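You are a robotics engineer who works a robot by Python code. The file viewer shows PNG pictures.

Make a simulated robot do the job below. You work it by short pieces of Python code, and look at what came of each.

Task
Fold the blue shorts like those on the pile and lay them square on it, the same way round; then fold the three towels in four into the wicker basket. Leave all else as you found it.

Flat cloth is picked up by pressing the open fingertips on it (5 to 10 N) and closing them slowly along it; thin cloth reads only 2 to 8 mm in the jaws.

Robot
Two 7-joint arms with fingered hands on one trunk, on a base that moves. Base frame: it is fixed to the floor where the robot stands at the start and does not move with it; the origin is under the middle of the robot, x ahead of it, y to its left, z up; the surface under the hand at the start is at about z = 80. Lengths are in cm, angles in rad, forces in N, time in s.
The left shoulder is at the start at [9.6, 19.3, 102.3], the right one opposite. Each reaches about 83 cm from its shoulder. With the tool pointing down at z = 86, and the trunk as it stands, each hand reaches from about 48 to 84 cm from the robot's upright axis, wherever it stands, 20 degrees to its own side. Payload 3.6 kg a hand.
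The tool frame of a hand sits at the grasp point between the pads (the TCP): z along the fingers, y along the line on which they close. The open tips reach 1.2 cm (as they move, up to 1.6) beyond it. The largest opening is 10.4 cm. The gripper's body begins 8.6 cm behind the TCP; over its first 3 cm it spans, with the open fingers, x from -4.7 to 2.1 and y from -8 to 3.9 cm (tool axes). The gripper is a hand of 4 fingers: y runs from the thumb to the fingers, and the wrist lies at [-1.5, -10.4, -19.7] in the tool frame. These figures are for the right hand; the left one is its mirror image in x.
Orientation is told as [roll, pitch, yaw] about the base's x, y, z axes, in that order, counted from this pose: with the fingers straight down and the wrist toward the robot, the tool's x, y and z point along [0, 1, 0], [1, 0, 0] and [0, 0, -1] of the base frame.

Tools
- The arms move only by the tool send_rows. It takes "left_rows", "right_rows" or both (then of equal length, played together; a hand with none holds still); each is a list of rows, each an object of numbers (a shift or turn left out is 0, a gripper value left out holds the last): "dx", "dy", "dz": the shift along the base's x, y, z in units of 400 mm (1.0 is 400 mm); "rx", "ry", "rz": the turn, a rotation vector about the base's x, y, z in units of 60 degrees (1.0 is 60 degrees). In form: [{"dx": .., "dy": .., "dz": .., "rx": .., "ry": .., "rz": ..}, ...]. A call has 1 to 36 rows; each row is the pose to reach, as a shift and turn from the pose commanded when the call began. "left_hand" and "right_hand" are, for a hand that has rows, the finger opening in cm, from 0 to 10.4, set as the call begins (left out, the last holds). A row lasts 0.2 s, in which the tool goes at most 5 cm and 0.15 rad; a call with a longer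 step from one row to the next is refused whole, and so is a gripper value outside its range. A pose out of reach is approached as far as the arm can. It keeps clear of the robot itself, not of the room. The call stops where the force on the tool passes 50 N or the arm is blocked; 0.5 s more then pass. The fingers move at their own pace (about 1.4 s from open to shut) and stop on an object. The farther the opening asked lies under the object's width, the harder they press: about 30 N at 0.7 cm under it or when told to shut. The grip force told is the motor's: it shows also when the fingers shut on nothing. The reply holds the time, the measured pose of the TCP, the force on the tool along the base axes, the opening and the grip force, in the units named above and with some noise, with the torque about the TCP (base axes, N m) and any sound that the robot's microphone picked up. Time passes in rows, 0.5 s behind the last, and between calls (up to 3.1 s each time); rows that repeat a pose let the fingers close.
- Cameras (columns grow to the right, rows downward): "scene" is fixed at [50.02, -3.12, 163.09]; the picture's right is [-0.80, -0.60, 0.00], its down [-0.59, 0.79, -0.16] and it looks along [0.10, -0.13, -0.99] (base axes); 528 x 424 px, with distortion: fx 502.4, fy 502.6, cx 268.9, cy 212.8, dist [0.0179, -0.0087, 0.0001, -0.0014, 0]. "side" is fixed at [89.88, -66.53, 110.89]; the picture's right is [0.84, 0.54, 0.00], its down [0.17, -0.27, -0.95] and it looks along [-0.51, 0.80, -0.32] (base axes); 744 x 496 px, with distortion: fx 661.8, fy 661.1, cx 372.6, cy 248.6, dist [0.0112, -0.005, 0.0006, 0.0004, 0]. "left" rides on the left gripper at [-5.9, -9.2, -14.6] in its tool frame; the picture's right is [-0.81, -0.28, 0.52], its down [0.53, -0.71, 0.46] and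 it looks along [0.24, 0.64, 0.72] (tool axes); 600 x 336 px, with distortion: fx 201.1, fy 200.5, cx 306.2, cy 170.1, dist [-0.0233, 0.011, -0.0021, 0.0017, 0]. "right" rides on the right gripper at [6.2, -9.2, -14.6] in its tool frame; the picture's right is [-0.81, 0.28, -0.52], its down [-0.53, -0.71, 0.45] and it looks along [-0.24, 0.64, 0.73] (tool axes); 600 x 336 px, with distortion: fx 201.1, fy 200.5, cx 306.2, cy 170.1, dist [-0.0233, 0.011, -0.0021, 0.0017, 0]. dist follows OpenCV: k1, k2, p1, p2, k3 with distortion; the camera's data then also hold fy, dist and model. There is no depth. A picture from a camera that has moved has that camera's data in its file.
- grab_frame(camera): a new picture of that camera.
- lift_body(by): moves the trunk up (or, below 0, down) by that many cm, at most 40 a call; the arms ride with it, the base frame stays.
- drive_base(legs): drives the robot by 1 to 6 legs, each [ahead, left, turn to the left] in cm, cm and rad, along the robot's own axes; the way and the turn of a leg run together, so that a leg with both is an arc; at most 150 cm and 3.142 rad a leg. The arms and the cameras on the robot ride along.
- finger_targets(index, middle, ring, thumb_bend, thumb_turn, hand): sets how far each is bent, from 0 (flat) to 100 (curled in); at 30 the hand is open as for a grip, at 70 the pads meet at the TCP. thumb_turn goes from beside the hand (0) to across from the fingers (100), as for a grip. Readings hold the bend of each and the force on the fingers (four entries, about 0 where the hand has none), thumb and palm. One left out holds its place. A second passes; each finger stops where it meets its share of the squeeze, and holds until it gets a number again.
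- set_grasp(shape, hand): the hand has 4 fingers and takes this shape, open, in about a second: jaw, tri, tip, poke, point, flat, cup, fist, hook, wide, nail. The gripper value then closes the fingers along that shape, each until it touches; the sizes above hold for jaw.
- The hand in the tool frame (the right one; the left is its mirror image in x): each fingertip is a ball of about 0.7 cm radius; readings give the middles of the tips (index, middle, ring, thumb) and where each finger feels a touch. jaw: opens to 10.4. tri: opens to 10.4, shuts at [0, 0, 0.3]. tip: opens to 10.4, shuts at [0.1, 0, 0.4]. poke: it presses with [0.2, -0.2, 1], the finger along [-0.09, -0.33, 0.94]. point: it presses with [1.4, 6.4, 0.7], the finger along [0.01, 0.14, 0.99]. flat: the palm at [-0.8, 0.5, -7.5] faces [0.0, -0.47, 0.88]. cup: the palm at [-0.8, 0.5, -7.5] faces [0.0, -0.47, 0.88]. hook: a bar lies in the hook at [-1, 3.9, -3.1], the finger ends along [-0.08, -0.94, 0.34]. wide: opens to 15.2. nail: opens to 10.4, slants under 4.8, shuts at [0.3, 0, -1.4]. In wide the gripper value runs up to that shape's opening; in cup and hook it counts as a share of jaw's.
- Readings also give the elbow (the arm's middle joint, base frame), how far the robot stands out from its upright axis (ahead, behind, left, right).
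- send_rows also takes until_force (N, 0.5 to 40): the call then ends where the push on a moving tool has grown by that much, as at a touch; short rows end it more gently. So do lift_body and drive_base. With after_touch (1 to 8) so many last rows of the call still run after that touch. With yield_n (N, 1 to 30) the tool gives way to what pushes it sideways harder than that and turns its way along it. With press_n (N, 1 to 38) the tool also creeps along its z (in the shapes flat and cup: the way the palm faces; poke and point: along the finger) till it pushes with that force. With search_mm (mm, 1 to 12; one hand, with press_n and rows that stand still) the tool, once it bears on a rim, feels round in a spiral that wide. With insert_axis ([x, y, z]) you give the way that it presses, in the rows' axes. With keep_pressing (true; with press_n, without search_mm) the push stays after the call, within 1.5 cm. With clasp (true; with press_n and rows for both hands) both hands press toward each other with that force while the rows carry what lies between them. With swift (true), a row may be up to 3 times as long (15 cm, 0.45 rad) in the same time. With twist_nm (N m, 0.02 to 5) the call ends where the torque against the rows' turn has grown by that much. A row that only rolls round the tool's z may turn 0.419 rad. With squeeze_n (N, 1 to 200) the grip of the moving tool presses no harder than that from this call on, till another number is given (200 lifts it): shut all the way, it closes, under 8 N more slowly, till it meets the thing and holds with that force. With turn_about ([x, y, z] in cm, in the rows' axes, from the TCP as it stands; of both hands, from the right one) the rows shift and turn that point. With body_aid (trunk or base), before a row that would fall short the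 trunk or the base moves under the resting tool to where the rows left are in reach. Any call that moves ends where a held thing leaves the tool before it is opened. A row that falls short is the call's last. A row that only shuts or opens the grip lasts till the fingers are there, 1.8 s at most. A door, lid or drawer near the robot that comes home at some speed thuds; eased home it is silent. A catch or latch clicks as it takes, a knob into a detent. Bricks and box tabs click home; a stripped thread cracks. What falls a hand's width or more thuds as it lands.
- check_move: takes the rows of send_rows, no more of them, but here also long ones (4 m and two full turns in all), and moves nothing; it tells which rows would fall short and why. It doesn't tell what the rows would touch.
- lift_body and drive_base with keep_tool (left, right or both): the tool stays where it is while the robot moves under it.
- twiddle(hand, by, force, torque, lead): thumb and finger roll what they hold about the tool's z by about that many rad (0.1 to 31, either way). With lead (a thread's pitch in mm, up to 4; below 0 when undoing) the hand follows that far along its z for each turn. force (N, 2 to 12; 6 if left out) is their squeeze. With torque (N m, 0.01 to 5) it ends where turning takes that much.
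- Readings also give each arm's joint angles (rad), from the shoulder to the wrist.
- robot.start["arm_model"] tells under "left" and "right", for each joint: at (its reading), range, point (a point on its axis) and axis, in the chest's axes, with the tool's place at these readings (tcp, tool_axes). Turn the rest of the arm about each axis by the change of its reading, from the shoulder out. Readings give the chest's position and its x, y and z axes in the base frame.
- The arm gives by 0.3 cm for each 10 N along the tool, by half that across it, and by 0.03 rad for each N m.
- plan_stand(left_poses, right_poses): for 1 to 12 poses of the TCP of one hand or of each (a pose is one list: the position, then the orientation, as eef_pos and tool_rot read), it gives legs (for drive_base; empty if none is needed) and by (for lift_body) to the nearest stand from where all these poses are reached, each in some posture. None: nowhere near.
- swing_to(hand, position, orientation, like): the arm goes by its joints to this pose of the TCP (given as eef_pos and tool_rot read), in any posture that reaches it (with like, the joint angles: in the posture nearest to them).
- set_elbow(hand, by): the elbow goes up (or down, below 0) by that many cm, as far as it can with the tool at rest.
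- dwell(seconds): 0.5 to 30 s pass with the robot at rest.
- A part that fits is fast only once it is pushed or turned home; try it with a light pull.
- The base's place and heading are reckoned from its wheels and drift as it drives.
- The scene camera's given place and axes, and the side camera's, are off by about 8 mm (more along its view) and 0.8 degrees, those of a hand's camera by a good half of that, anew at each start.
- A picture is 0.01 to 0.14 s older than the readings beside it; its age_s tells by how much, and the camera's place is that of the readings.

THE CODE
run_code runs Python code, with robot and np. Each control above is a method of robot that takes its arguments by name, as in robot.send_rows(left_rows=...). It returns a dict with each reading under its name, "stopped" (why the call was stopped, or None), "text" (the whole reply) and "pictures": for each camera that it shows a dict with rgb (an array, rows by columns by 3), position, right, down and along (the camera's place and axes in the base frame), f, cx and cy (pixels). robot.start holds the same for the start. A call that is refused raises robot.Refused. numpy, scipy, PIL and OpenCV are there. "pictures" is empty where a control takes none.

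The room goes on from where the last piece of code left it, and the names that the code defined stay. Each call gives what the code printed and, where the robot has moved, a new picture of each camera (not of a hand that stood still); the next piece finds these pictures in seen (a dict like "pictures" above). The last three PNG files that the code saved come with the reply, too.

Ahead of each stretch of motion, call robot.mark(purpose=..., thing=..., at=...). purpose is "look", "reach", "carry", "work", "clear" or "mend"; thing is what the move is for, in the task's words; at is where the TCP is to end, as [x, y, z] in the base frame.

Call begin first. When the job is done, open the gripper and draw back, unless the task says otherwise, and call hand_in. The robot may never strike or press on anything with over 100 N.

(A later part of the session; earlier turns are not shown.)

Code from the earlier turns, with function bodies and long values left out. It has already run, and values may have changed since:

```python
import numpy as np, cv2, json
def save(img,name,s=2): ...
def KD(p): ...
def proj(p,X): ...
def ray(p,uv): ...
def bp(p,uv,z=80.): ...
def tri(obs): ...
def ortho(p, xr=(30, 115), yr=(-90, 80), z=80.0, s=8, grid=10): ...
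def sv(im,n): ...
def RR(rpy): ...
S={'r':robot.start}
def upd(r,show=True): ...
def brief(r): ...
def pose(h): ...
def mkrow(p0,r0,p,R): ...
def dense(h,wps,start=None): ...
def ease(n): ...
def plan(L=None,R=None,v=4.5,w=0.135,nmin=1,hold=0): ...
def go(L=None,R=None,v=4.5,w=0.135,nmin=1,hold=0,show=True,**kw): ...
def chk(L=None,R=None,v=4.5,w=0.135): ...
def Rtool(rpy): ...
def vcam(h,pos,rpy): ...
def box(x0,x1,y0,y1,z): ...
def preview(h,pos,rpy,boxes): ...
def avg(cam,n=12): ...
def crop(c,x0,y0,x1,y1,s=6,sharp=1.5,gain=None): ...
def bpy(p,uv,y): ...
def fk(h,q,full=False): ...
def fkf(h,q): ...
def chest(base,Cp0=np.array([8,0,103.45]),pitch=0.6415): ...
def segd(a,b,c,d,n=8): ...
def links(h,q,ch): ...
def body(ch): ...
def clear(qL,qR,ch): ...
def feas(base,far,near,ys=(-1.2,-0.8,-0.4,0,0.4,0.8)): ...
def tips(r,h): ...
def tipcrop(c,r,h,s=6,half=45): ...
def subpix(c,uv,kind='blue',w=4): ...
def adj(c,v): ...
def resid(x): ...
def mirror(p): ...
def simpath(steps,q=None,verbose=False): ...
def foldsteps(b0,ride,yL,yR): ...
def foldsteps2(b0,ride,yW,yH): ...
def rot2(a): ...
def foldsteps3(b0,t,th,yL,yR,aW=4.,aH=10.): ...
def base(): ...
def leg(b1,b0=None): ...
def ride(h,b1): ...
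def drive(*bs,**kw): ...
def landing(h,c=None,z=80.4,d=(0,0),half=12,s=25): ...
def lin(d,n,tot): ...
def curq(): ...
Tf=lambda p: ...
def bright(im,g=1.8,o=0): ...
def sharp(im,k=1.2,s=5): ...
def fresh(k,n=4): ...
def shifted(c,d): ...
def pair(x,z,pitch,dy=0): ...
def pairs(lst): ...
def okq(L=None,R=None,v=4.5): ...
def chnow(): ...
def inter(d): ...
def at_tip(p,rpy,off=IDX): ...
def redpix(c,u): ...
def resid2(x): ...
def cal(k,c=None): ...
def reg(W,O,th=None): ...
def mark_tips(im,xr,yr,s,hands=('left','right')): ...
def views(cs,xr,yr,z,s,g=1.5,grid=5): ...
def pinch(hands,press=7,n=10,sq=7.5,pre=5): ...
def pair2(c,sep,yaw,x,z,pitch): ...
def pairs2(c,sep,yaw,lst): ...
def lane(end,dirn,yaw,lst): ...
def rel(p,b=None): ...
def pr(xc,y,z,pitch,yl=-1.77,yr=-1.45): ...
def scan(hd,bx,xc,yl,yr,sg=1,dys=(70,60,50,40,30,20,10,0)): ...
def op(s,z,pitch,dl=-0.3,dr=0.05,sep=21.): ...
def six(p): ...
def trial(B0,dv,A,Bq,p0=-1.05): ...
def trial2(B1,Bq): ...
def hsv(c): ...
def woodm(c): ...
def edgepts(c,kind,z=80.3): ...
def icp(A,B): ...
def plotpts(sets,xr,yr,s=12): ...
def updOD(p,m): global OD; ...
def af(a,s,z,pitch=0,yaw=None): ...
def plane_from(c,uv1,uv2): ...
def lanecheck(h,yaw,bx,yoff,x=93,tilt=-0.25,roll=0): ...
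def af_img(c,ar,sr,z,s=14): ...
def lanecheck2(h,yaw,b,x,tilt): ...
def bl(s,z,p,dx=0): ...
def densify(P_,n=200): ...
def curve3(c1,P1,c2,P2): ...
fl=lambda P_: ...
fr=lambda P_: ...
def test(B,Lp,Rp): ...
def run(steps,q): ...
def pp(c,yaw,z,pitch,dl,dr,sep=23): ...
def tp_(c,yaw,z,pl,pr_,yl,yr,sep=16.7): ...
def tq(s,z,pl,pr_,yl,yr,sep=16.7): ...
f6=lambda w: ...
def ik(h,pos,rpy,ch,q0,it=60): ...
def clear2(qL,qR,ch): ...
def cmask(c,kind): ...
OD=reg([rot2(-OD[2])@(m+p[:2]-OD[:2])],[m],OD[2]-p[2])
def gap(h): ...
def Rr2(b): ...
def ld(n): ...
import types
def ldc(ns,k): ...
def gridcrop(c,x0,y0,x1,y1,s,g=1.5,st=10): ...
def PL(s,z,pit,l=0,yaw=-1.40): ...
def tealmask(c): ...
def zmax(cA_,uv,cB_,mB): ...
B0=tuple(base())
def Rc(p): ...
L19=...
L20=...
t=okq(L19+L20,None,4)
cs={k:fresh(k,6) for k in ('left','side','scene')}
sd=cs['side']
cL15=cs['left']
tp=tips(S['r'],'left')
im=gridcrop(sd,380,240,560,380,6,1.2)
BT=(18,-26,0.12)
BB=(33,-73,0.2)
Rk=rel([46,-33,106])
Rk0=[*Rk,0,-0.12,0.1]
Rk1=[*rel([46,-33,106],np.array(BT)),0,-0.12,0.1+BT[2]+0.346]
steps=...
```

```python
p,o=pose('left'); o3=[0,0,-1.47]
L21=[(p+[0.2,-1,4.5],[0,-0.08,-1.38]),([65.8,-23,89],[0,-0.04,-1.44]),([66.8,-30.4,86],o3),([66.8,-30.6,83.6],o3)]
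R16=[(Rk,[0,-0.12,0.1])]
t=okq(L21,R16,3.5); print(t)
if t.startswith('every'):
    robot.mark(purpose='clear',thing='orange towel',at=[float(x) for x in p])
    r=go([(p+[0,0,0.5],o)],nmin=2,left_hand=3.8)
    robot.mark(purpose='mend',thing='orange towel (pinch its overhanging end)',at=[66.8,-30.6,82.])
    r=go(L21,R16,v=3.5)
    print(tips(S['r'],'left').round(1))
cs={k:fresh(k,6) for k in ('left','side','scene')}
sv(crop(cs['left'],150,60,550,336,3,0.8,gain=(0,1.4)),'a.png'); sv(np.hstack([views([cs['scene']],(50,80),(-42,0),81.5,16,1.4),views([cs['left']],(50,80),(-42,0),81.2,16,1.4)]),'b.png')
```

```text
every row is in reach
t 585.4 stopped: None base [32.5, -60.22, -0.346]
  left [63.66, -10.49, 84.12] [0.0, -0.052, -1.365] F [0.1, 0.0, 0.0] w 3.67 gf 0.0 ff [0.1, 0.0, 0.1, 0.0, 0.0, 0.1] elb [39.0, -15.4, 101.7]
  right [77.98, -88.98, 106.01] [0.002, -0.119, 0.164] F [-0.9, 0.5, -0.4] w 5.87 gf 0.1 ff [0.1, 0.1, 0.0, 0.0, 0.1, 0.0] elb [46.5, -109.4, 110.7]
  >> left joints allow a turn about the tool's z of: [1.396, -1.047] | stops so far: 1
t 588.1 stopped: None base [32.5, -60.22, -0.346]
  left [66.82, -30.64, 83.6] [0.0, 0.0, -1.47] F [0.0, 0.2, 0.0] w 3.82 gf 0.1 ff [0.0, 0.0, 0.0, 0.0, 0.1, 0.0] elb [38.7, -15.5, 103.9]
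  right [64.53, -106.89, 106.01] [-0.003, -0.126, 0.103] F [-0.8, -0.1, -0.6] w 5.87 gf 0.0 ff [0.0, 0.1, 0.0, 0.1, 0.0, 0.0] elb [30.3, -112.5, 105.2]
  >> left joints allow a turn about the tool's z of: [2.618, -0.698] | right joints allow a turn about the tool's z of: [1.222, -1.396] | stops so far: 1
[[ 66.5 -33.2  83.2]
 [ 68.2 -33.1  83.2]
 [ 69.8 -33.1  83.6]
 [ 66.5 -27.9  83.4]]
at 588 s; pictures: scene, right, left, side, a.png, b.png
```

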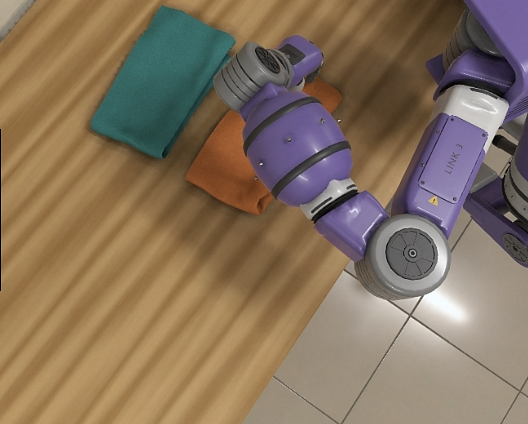

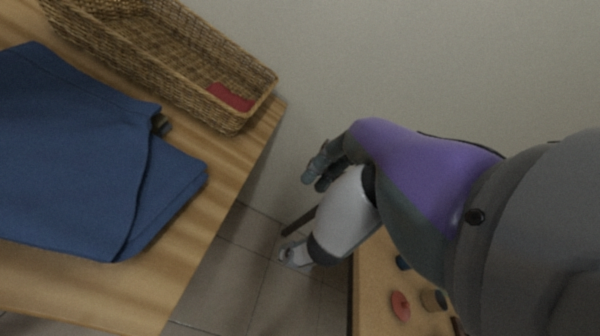

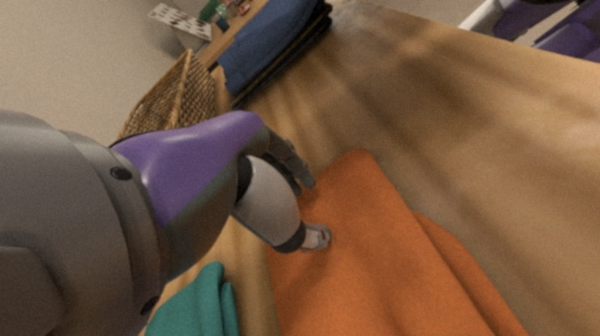

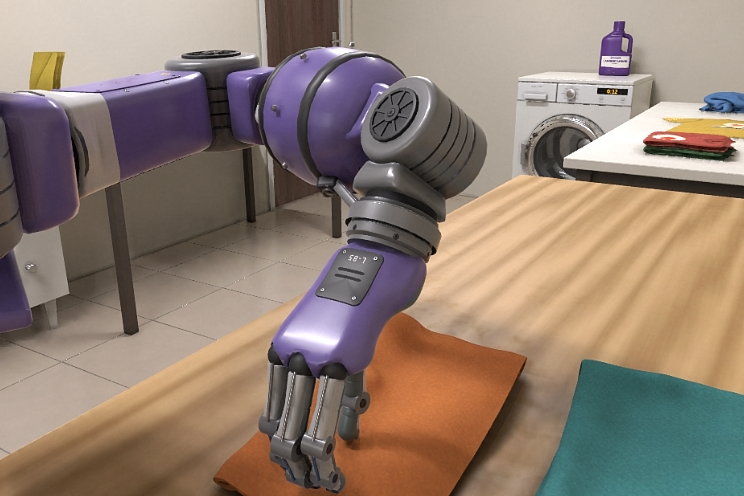

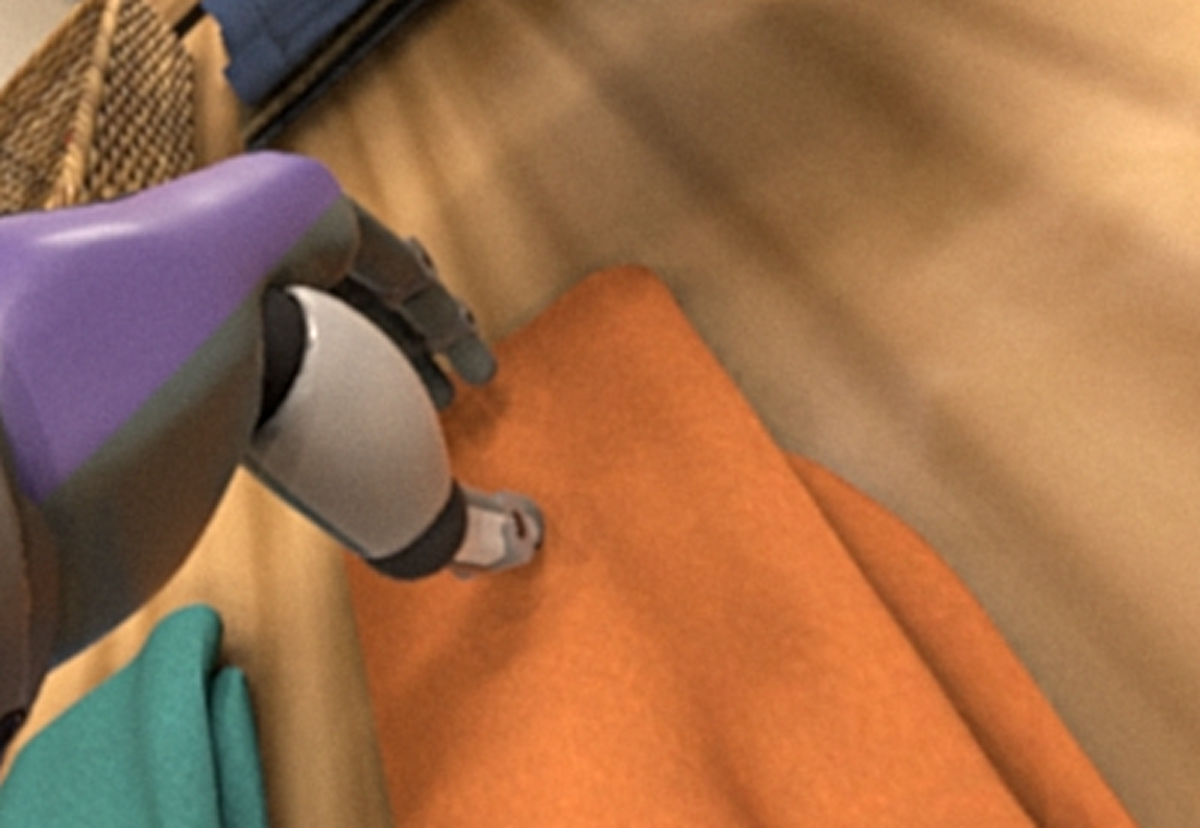

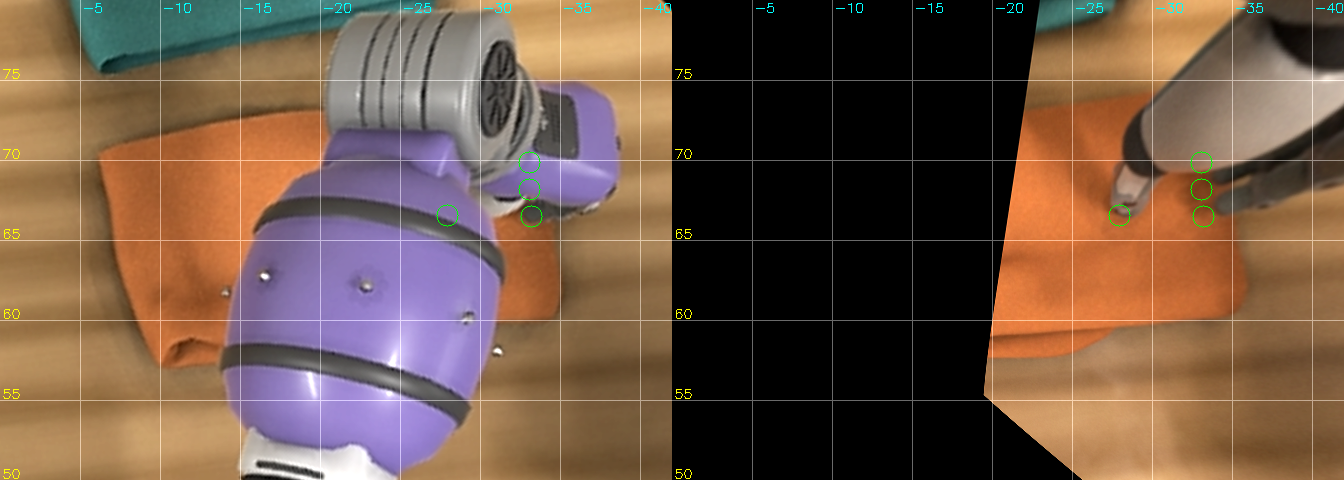

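```python
r=go([([66.9,-31.7,82.3],o3)],nmin=3,left_hand=3.0)
r=pinch(['left'],press=6,pre=3,n=6)
print(gap('left'))
p,o=pose('left')
r=go([(p+[0,0,0.3],o)],nmin=2,left_hand=0,squeeze_n=24); print(gap('left'))
if gap('left')>1.55:
    robot.mark(purpose='mend',thing='orange towel (open its top half)',at=[65.7,-23.,95.])
    r=go([([66.8,-30.5,85.5],o3),([65.7,-23,95],[0,-0.18,-1.44])],v=2.5); print(gap('left'))
cs={k:fresh(k,6) for k in ('left','side','scene')}
sv(crop(cs['side'],150,150,600,496,2,0.6),'a.png')
```

```text
t 589.1 stopped: None base [32.5, -60.22, -0.346]
  left [66.94, -31.7, 82.38] [-0.002, 0.0, -1.47] F [-0.1, -0.4, 0.4] w 2.95 gf 0.0 ff [0.0, 0.0, 0.0, 0.0, 0.0, 0.0] elb [39.1, -15.4, 103.9]
  right [64.55, -106.87, 106.02] [-0.005, -0.124, 0.103] F [-0.9, -0.2, -0.5] w 5.87 gf 0.0 ff [0.0, 0.0, 0.1, 0.0, 0.1, 0.0] elb [30.3, -112.5, 105.3]
  >> left joints allow a turn about the tool's z of: [2.618, -0.698] | stops so far: 1
pressed [('left', [66.95, -31.71, 82.14], [0.1, 0.4, 2.3])]
t 592.2 stopped: None base [32.5, -60.22, -0.346]
  left [66.89, -31.72, 82.04] [0.0, 0.002, -1.471] F [-0.7, 0.2, 6.9] w 0.0 gf 7.6 ff [0.0, 0.1, 0.0, 0.0, 0.1, 0.0] elb [39.1, -15.4, 103.9]
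  right [64.52, -106.88, 106.01] [-0.005, -0.126, 0.101] F [-1.2, 0.0, -0.4] w 5.87 gf 0.2 ff [0.0, 0.0, 0.0, 0.1, 0.0, 0.0] elb [30.3, -112.5, 105.3]
  >> left joints allow a turn about the tool's z of: [2.618, -0.698] | stops so far: 1
2.03
t 593.0 stopped: None base [32.5, -60.22, -0.346]
  left [66.94, -31.69, 82.2] [0.0, 0.0, -1.47] F [0.6, 0.2, 3.1] w 0.0 gf 24.4 ff [0.0, 0.0, 0.0, 0.0, 0.1, 0.0] elb [39.1, -15.4, 103.9]
  right [64.54, -106.88, 106.02] [-0.005, -0.124, 0.101] F [-1.2, 0.0, -0.6] w 5.87 gf 0.1 ff [0.0, 0.0, 0.0, 0.0, 0.0, 0.0] elb [30.3, -112.5, 105.3]
  >> left joints allow a turn about the tool's z of: [2.618, -0.698] | stops so far: 1
1.69
t 595.2 stopped: None base [32.5, -60.22, -0.346]
  left [65.67, -22.97, 94.94] [0.002, -0.187, -1.44] F [-0.2, -0.1, -0.4] w 0.0 gf 24.2 ff [0.0, 0.1, 0.0, 0.0, 0.0, 0.0] elb [38.21, -15.8, 104.7]
  right [64.55, -106.86, 106.02] [-0.005, -0.124, 0.101] F [-1.1, 0.3, -0.2] w 5.87 gf 0.2 ff [0.0, 0.0, 0.0, 0.0, 0.0, 0.0] elb [30.3, -112.5, 105.3]
  >> left joints allow a turn about the tool's z of: [1.745, -4.712] | stops so far: 1
1.78
at 596 s; pictures: scene, left, side, a.png
```

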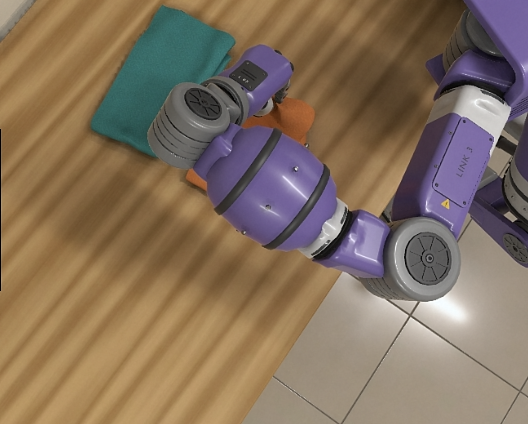

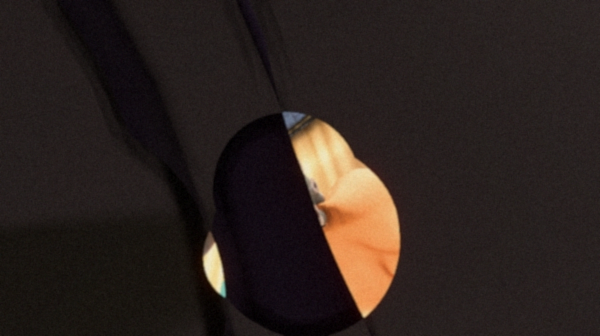

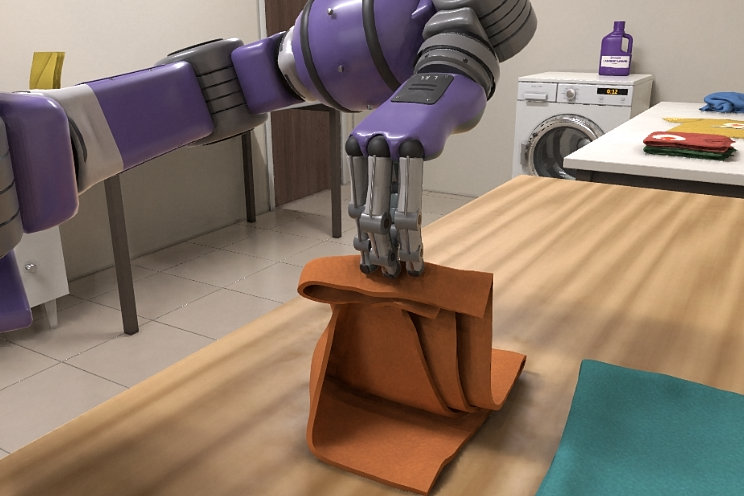

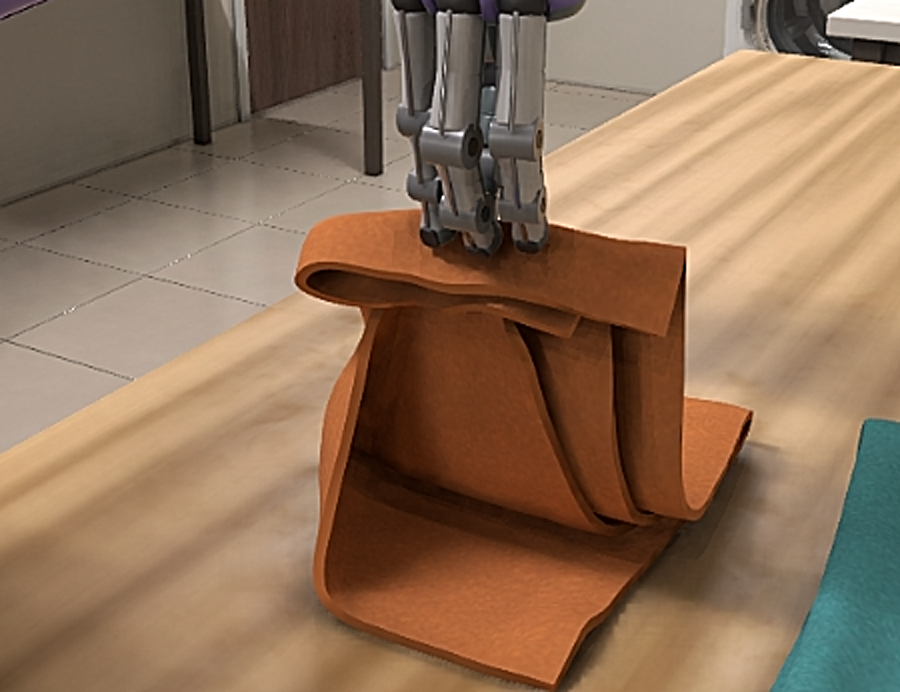

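```python
BT=(15,-26,0.12)
o4=[-0.15,0,0.1]
print('tool x,z',Rtool(o4)[:,0].round(2),Rtool(o4)[:,2].round(2), 'ring-index dz',(Rtool(o4)@np.array([3.4,0,0]))[2].round(2))
o4=[0.15,0,0.1]; print('tool x,z',Rtool(o4)[:,0].round(2),Rtool(o4)[:,2].round(2), 'ring-index dz',(Rtool(o4)@np.array([3.4,0,0]))[2].round(2))
Rk1=[*rel([46,-33,106],np.array(BT)),0,-0.12,0.1+BT[2]+0.346]; Rk0=[*Rk,0,-0.12,0.1]
print(Rk1)
run([(B0,[66.9,-31.7,82.5,0,0,-1.47],Rk0),(B0,[66.5,-30,90,0,0,-1.2],Rk0),(BT,[66.5,-30,90,0,0,-1.2],Rk1),(BT,[67,-32.8,86,0.15,0,-0.3],Rk1),(BT,[67,-32.8,82,*o4],Rk1),(BT,[65.5,-22,98,0.1,-0.15,0.1],Rk1),(BT,[64,-10,104,0,-0.2,0.1],Rk1),(BT,[62,5,99,0,-0.1,0.1],Rk1),(BT,[66,-26.5,83.5,*o4],Rk1)],curq())
```

```text
tool x,z [-0.1   0.98 -0.15] [ 0.01 -0.15 -0.99] ring-index dz -0.51
tool x,z [-0.1   0.98  0.15] [-0.01  0.15 -0.99] ring-index dz 0.51
[np.float64(64.61970008981218), np.float64(-53.2559234478873), 106, 0, -0.12, 0.566]
[ 32.5 -60.2  -0.3] [ 67. -32.  82.] [0. 0.] [26.5 22.3] [[39.0, -15.0, 104.0], [30.0, -112.0, 106.0]] [ 2.1  2.3 -1.5  2.3  2.2 -1.3 -1.3] [ 2.6  1.4 -1.2  1.9  1.8 -1.5  0.1]
[ 32.5 -60.2  -0.3] [ 66. -30.  90.] [0. 0.] [26.5 22.3] [[36.0, -17.0, 106.0], [30.0, -112.0, 106.0]] [ 2.1  2.4 -1.3  2.3  2.3 -1.3 -1. ] [ 2.6  1.4 -1.2  1.9  1.8 -1.5  0.1]
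[ 15.  -26.    0.1] [ 66. -30.  90.] [0. 0.] [17.1 14.7] [[52.0, 4.0, 98.0], [36.0, -74.0, 106.0]] [ 2.   0.3 -1.1  1.7  1.4 -1.4 -0. ] [ 2.6  1.4 -1.2  1.9  1.8 -1.5  0.1]
[ 15.  -26.    0.1] [ 67. -33.  86.] [0. 0.] [12.4 10. ] [[53.0, -3.0, 99.0], [36.0, -74.0, 106.0]] [ 2.1  0.1 -1.4  1.8  0.8 -1.7  1.1] [ 2.6  1.4 -1.2  1.9  1.8 -1.5  0.1]
[ 15.  -26.    0.1] [ 67. -33.  82.] [0. 0.] [10.1 12.1] [[53.0, -7.0, 97.0], [36.0, -74.0, 106.0]] [ 2.  -0.1 -1.4  1.6  0.7 -1.9  1.4] [ 2.6  1.4 -1.2  1.9  1.8 -1.5  0.1]
[ 15.  -26.    0.1] [ 66. -22.  98.] [0. 0.] [18.3  1.8] [[52.0, 4.0, 107.0], [36.0, -74.0, 106.0]] [ 2.3  0.3 -1.2  2.   1.  -2.   1.4] [ 2.6  1.4 -1.2  1.9  1.8 -1.5  0.1]
[ 15.  -26.    0.1] [ 64 -10 104] [0. 0.] [26.5  4.3] [[46.0, 15.0, 107.0], [36.0, -74.0, 106.0]] [ 2.3  0.7 -1.   2.2  1.1 -1.9  1.2] [ 2.6  1.4 -1.2  1.9  1.8 -1.5  0.1]
[ 15.  -26.    0.1] [62  5 99] [0. 0.] [26.5 16. ] [[33.0, 24.0, 102.0], [36.0, -74.0, 106.0]] [ 2.1  1.2 -0.8  2.2  1.3 -1.6  0.9] [ 2.6  1.4 -1.2  1.9  1.8 -1.5  0.1]
[ 15.  -26.    0.1] [ 66. -26.  84.] [0. 0.] [14.6 10.7] [[53.0, -1.0, 98.0], [36.0, -74.0, 106.0]] [ 2.   0.1 -1.4  1.8  0.8 -1.9  1.4] [ 2.6  1.4 -1.2  1.9  1.8 -1.5  0.1]
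at 596 s; pictures: none, as the robot has not moved
```

```python
BT=(15,-37,0.15); o4=[0.15,0,0.1]
Rk1=[*rel([46,-33,106],np.array(BT)),0,-0.12,0.1+BT[2]+0.346]
run([(B0,[66.5,-30,90,0,0,-1.2],Rk0),(BT,[66.5,-30,90,0,0,-1.2],Rk1),(BT,[67,-32.8,82,*o4],Rk1),(BT,[65.5,-22,98,0.1,-0.15,0.1],Rk1),(BT,[64,-10,104,0,-0.2,0.1],Rk1),(BT,[62,5,99,0,-0.1,0.1],Rk1),(BT,[66,-26.5,83.5,*o4],Rk1),(BT,[63,-7,82.5,0,0,-1.42],[66,-24,82.5,0,0,1.72])],curq())
robot.mark(purpose='mend',thing='orange towel (lay its end back to grip it anew)',at=[66.9,-31.7,82.6])
r=go([([66.6,-29.5,87],[0,-0.05,-1.46]),([66.9,-31.7,82.6],o3)],v=2.8)
r=go([([66.9,-31.7,82.7],o3)],nmin=3,left_hand=4.2)
r=go([([66.8,-31.5,86],o3),([66.5,-31,90],[0,0,-1.2])],v=3)
cs={k:fresh(k,6) for k in ('left','side','scene')}
sv(crop(cs['side'],150,250,600,496,2,0.6),'a.png')
```

```text
[ 32.5 -60.2  -0.3] [ 66. -30.  90.] [0. 0.] [26.5 22.3] [[35.0, -17.0, 107.0], [30.0, -112.0, 106.0]] [ 2.   2.4 -1.3  2.3  2.4 -1.3 -1.1] [ 2.6  1.4 -1.2  1.9  1.8 -1.5  0.1]
[ 15.  -37.    0.2] [ 66. -30.  90.] [0. 0.] [26.3 16.7] [[48.0, 0.0, 97.0], [38.0, -84.0, 106.0]] [ 2.   0.5 -1.   1.7  1.5 -1.4 -0.2] [ 2.6  1.4 -1.2  1.9  1.8 -1.5  0.1]
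[ 15.  -37.    0.2] [ 67. -33.  82.] [0. 0.] [18.  12.3] [[51.0, -8.0, 95.0], [38.0, -84.0, 106.0]] [ 1.9  0.2 -1.3  1.9  0.7 -1.9  1.3] [ 2.6  1.4 -1.2  1.9  1.8 -1.5  0.1]
[ 15.  -37.    0.2] [ 66. -22.  98.] [0. 0.] [26.5  4.6] [[48.0, 1.0, 102.0], [38.0, -84.0, 106.0]] [ 2.1  0.5 -1.   2.1  0.9 -2.   1.2] [ 2.6  1.4 -1.2  1.9  1.8 -1.5  0.1]
[ 15.  -37.    0.2] [ 64 -10 104] [0. 0.] [26.5 12.4] [[39.0, 9.0, 102.0], [38.0, -84.0, 106.0]] [ 2.1  0.9 -0.7  2.1  1.1 -1.8  0.9] [ 2.6  1.4 -1.2  1.9  1.8 -1.5  0.1]
[ 15.  -37.    0.2] [62  5 99] [0. 0.] [26.5 22.3] [[28.0, 14.0, 101.0], [38.0, -84.0, 106.0]] [ 1.9  1.3 -0.6  1.9  1.3 -1.5  0.5] [ 2.6  1.4 -1.2  1.9  1.8 -1.5  0.1]
[ 15.  -37.    0.2] [ 66. -26.  84.] [0. 0.] [23.3 11. ] [[48.0, -3.0, 94.0], [38.0, -84.0, 106.0]] [ 1.9  0.4 -1.2  2.   0.7 -1.9  1.2] [ 2.6  1.4 -1.2  1.9  1.8 -1.5  0.1]
[ 15.  -37.    0.2] [63. -7. 82.] [0. 0.] [ 9.3 20.5] [[36.0, 11.0, 96.0], [58.0, -61.0, 100.0]] [ 1.8  1.  -1.   1.6  1.9 -1.5 -1. ] [ 2.1  0.4 -1.5  1.6  1.8 -1.1 -0.5]
t 598.0 stopped: None base [32.5, -60.22, -0.346]
  left [66.91, -31.71, 82.6] [-0.004, 0.007, -1.473] F [0.1, 0.3, 0.6] w 0.0 gf 24.1 ff [0.1, 0.1, 0.0, 0.0, 0.0, 0.0] elb [39.2, -15.4, 104.3]
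  right [64.55, -106.86, 106.02] [-0.005, -0.124, 0.103] F [-0.7, -0.4, -0.7] w 5.87 gf 0.0 ff [0.1, 0.0, 0.0, 0.0, 0.0, 0.0] elb [30.3, -112.5, 105.3]
  >> left joints allow a turn about the tool's z of: [2.618, -0.698] | stops so far: 1
t 599.1 stopped: None base [32.5, -60.22, -0.346]
  left [66.94, -31.72, 82.71] [0.002, -0.002, -1.464] F [-0.1, 0.1, 0.3] w 4.32 gf 0.0 ff [0.0, 0.1, 0.1, 0.0, 0.0, 0.0] elb [39.0, -15.5, 104.2]
  right [64.55, -106.87, 106.02] [-0.005, -0.124, 0.101] F [-1.0, -0.2, -0.4] w 5.87 gf 0.0 ff [0.0, 0.1, 0.0, 0.0, 0.0, 0.0] elb [30.3, -112.5, 105.3]
  >> left joints allow a turn about the tool's z of: [2.618, -0.698] | stops so far: 1
t 600.4 stopped: None base [32.5, -60.22, -0.346]
  left [66.46, -30.91, 90.0] [0.002, 0.0, -1.197] F [0.0, 0.0, -0.1] w 4.28 gf 0.1 ff [0.1, 0.0, 0.0, 0.0, 0.1, 0.0] elb [35.7, -16.8, 105.5]
  right [64.54, -106.86, 106.02] [-0.005, -0.124, 0.103] F [-1.0, 0.6, -0.9] w 5.87 gf 0.1 ff [0.2, 0.0, 0.0, 0.0, 0.0, 0.0] elb [30.3, -112.5, 105.3]
  >> left joints allow a turn about the tool's z of: [2.793, -0.698] | stops so far: 1
at 600 s; pictures: scene, left, side, a.png
```

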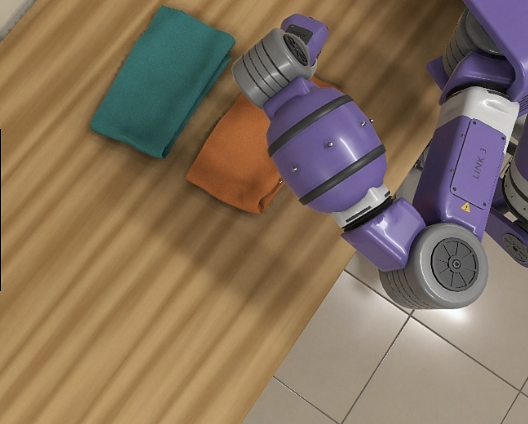

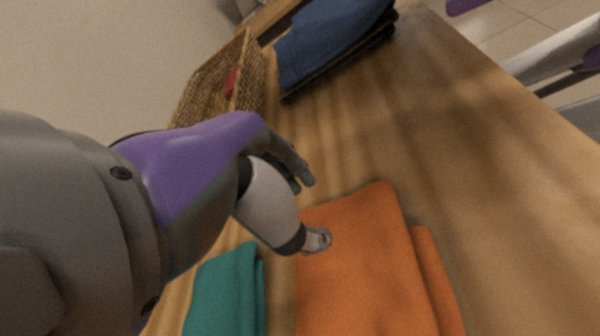

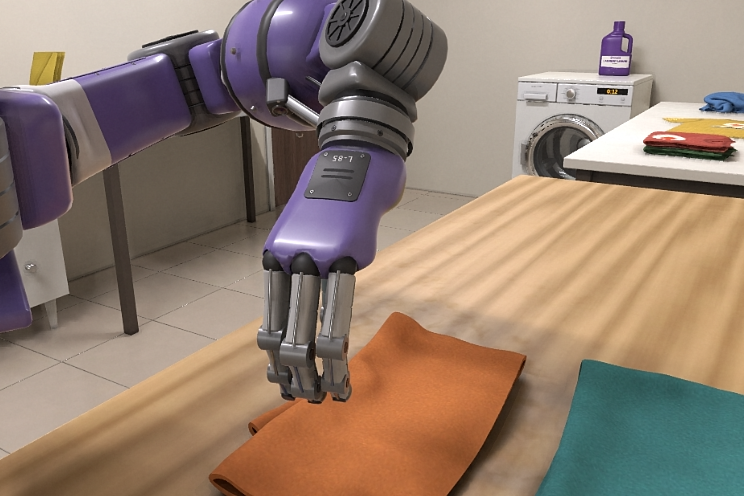

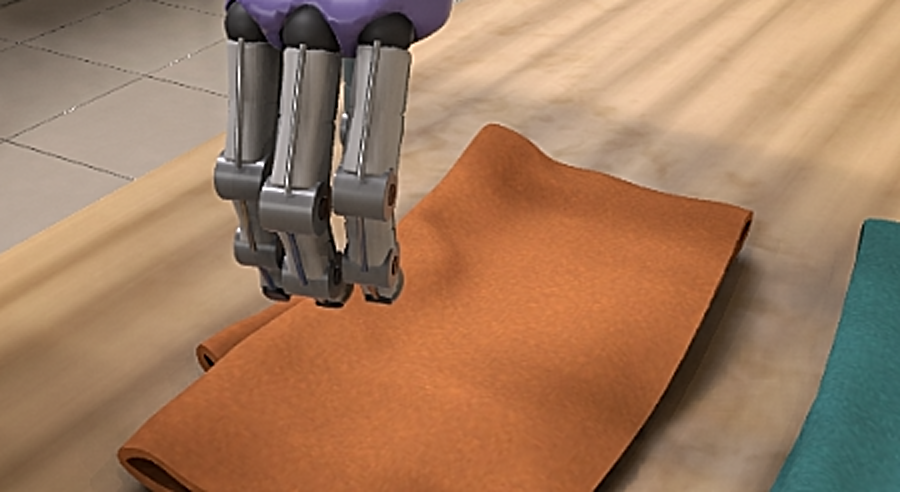

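```python
robot.mark(purpose='mend',thing='orange towel (step in front of it)',at=[66.5,-31.,90.])
r=drive(BT,keep_tool='left')
cs={k:fresh(k,6) for k in ('left','right','side','scene')}
tp=tips(S['r'],'left'); sd=cs['side']
im=gridcrop(sd,220,330,400,440,5,1.2)
for q in proj(sd,tp): cv2.circle(im,(int((q[0]-220+.5)*5),int((q[1]-330+.5)*5)),8,(0,255,0),2)
sv(im,'a.png')
sv(np.hstack([views([cs['left']],(50,80),(-42,-12),81.2,16,1.4),views([cs['right']],(50,80),(-42,-12),81.2,16,1.5),views([cs['scene']],(50,80),(-42,-12),81.2,16,1.3)]),'b.png')
```

```text
t 606.8 stopped: None base [14.78, -37.37, 0.166]
  left [66.16, -30.76, 89.98] [-0.002, 0.002, -1.19] F [0.0, 0.0, -0.1] w 4.28 gf 0.2 ff [0.0, 0.0, 0.0, 0.0, 0.0, 0.1] elb [47.1, 0.4, 98.6]
  right [65.29, -62.53, 106.03] [-0.005, -0.124, 0.606] F [-1.1, -1.0, -0.4] w 5.87 gf 0.2 ff [0.0, 0.0, 0.0, 0.1, 0.0, 0.1] elb [38.0, -83.9, 105.3]
  >> stops so far: 1
at 607 s; pictures: scene, right, left, side, a.png, b.png
```

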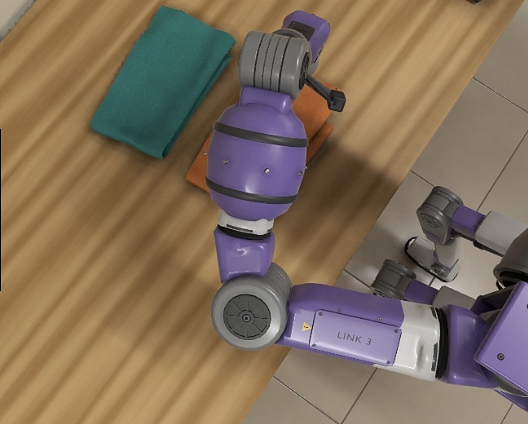

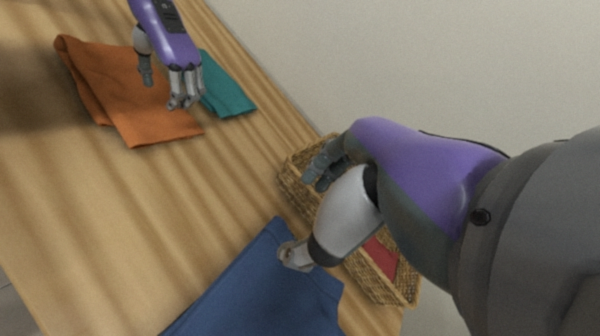

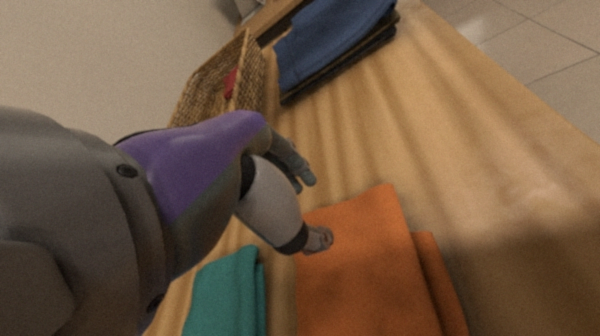

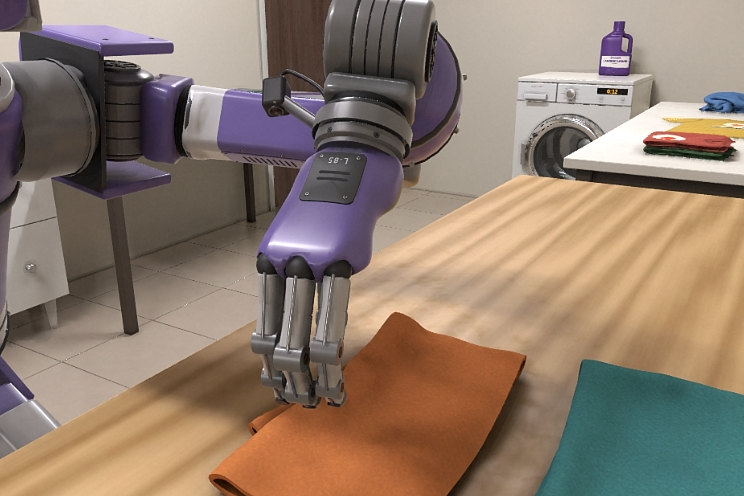

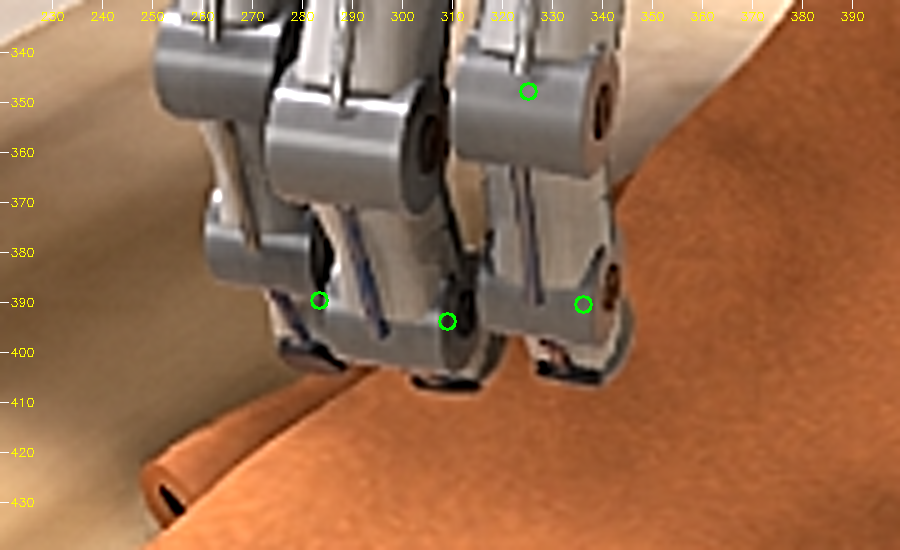

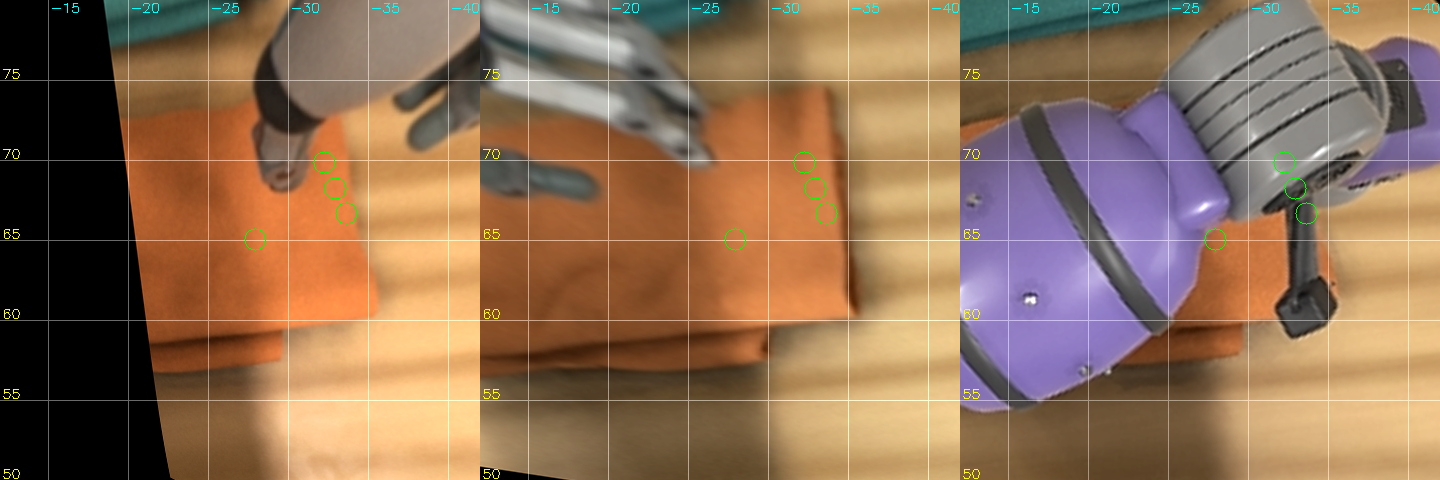

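```python
o4=[0.15,0,0.08]
L22=[([66.3,-32.6,86.5],[0.1,0,-0.2]),([66.3,-33,84],o4),([66.3,-33,82.2],o4)]
L23=[([66.3,-32,85.5],o4),([65.4,-24,95],[0.08,-0.15,0.05])]
t=okq(L22+L23,None,3); print(t)
if t.startswith('every'):
    robot.mark(purpose='mend',thing='orange towel (pinch its overhanging end)',at=[66.3,-33.,82.])
    r=go(L22,v=3)
    print(tips(S['r'],'left').round(1))
    r=pinch(['left'],press=6,pre=3,n=7); print(gap('left'))
    p,o=pose('left')
    r=go([(p+[0,0,0.3],o)],nmin=2,left_hand=0,squeeze_n=24); print(gap('left'))
    if gap('left')>1.55:
        robot.mark(purpose='mend',thing='orange towel (open its top half)',at=[65.4,-24.,95.])
        r=go(L23,v=2.5); print(gap('left'))
cs={k:fresh(k,6) for k in ('left','right','side','scene')}
sv(crop(cs['side'],150,150,600,496,2,0.6),'a.png')
```

```text
every row is in reach
t 609.6 stopped: None base [14.78, -37.36, 0.166]
  left [66.32, -32.96, 82.21] [0.152, -0.005, 0.084] F [0.1, -0.2, -0.2] w 4.28 gf 0.1 ff [0.0, 0.0, 0.0, 0.1, 0.0, 0.0] elb [50.8, -6.9, 99.5]
  right [65.27, -62.52, 106.04] [-0.005, -0.124, 0.606] F [-0.8, -0.6, -0.4] w 5.87 gf 0.1 ff [0.0, 0.0, 0.0, 0.0, 0.0, 0.1] elb [38.0, -83.9, 105.3]
  >> left joints allow a turn about the tool's z of: [3.142, -1.92] | stops so far: 1
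[[ 69.2 -33.3  81.7]
 [ 69.  -31.6  82. ]
 [ 68.9 -29.9  82.7]
 [ 63.3 -33.2  81.9]]
pressed [('left', [66.28, -32.94, 81.74], [0.0, 0.1, 5.3])]
t 612.6 stopped: None base [14.78, -37.36, 0.166]
  left [66.38, -32.91, 81.8] [0.15, -0.009, 0.082] F [1.5, 0.8, 6.2] w 0.11 gf 6.8 ff [0.0, 0.1, 0.0, 0.0, 0.1, 0.0] elb [50.7, -6.8, 99.2]
  right [65.25, -62.52, 106.04] [-0.005, -0.124, 0.606] F [-1.0, -0.2, -0.3] w 5.87 gf 0.0 ff [0.1, 0.1, 0.1, 0.0, 0.1, 0.0] elb [38.0, -83.9, 105.3]
  >> left joints allow a turn about the tool's z of: [3.142, -1.92] | stops so far: 1
2.5
t 613.4 stopped: None base [14.78, -37.36, 0.166]
  left [66.28, -32.84, 81.93] [0.15, -0.007, 0.082] F [0.4, 1.2, 2.5] w 0.0 gf 23.8 ff [0.0, 0.0, 0.0, 0.1, 0.0, 0.0] elb [50.7, -6.8, 99.3]
  right [65.26, -62.52, 106.05] [-0.005, -0.124, 0.606] F [-0.9, -0.1, -0.5] w 5.87 gf 0.1 ff [0.0, 0.0, 0.1, 0.0, 0.1, 0.0] elb [38.0, -83.9, 105.3]
  >> left joints allow a turn about the tool's z of: [3.142, -1.92] | stops so far: 1
1.97
t 615.9 stopped: None base [14.78, -37.36, 0.166]
  left [65.37, -24.08, 94.85] [0.084, -0.145, 0.051] F [0.1, -0.3, -0.6] w 0.0 gf 24.4 ff [0.0, 0.0, 0.0, 0.0, 0.0, 0.0] elb [45.6, 2.4, 105.8]
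  right [65.27, -62.52, 106.04] [-0.005, -0.124, 0.606] F [-1.0, -0.2, -0.3] w 5.87 gf 0.0 ff [0.0, 0.1, 0.0, 0.0, 0.0, 0.0] elb [38.0, -83.9, 105.3]
  >> left joints allow a turn about the tool's z of: [3.84, -2.094] | stops so far: 1
1.88
at 616 s; pictures: scene, left, side, a.png
```

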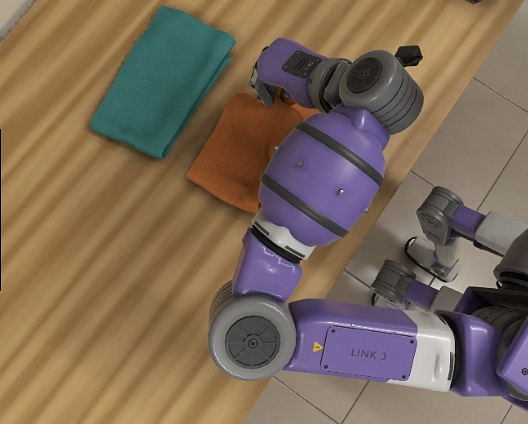

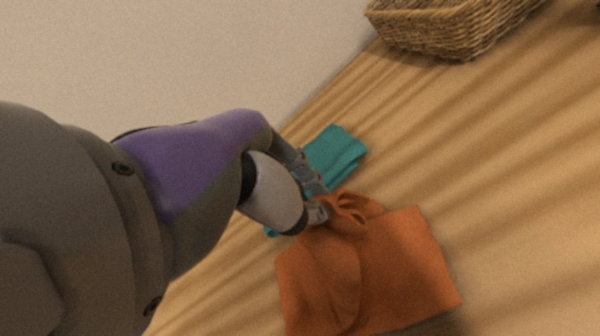

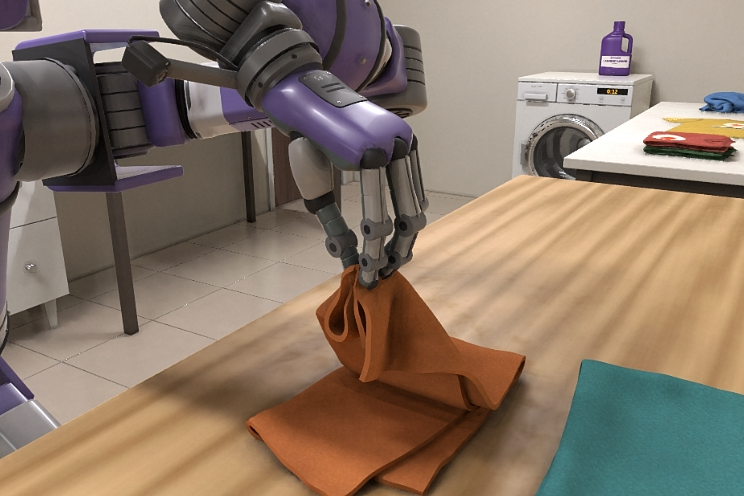

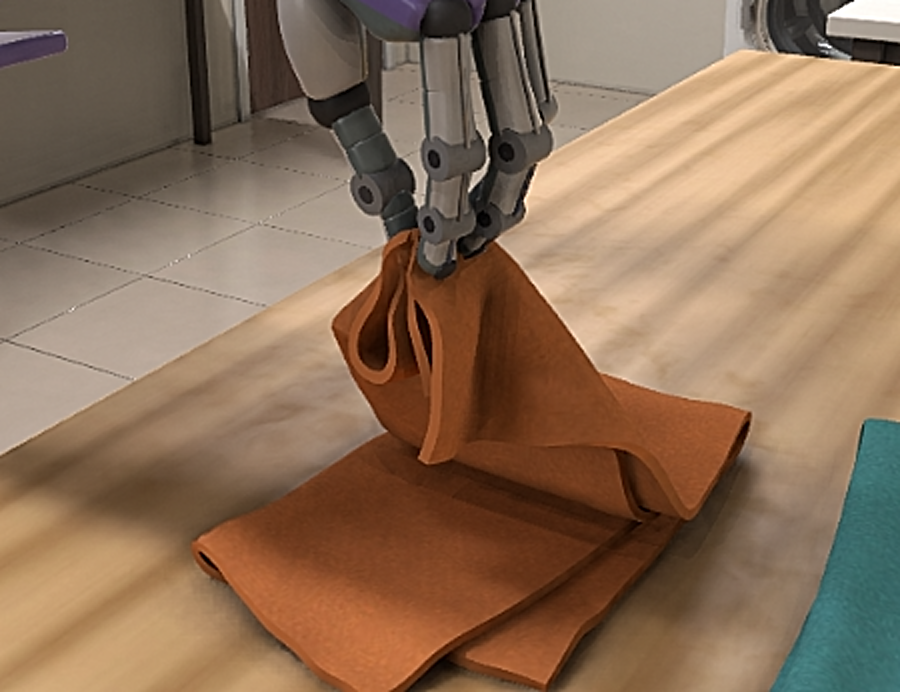

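```python
L24=[([64.3,-12,103.5],[0.0,-0.2,0.05]),([63.2,-1,102.5],[-0.05,-0.15,0.08]),([62.4,6,98],[-0.1,-0.1,0.1])]
t=okq(L24,None,3); print(t)
if t.startswith('every'):
    robot.mark(purpose='mend',thing='orange towel (open its top half)',at=[62.4,6.,98.])
    r=go(L24,v=3); print(gap('left'))
cs={k:fresh(k,6) for k in ('left','right','side','scene')}
sv(crop(cs['side'],200,130,650,496,2,0.6),'a.png')
sv(np.hstack([views([cs['scene']],(50,80),(-38,8),81,15,1.3),views([cs['right']],(50,80),(-38,8),81,15,1.6)]),'b.png')
```

```text
every row is in reach
t 619.2 stopped: None base [14.78, -37.36, 0.166]
  left [62.39, 6.05, 98.0] [-0.103, -0.101, 0.096] F [0.2, 0.3, -1.1] w 0.0 gf 23.9 ff [0.0, 0.0, 0.0, 0.0, 0.0, 0.0] elb [24.8, 14.4, 102.8]
  right [65.27, -62.52, 106.04] [-0.005, -0.124, 0.604] F [-1.0, -0.4, -0.1] w 5.87 gf 0.0 ff [0.0, 0.1, 0.0, 0.0, 0.0, 0.0] elb [38.0, -83.9, 105.2]
  >> left joints allow a turn about the tool's z of: [1.745, -2.618] | stops so far: 1
1.88
at 620 s; pictures: scene, left, side, a.png, b.png
```

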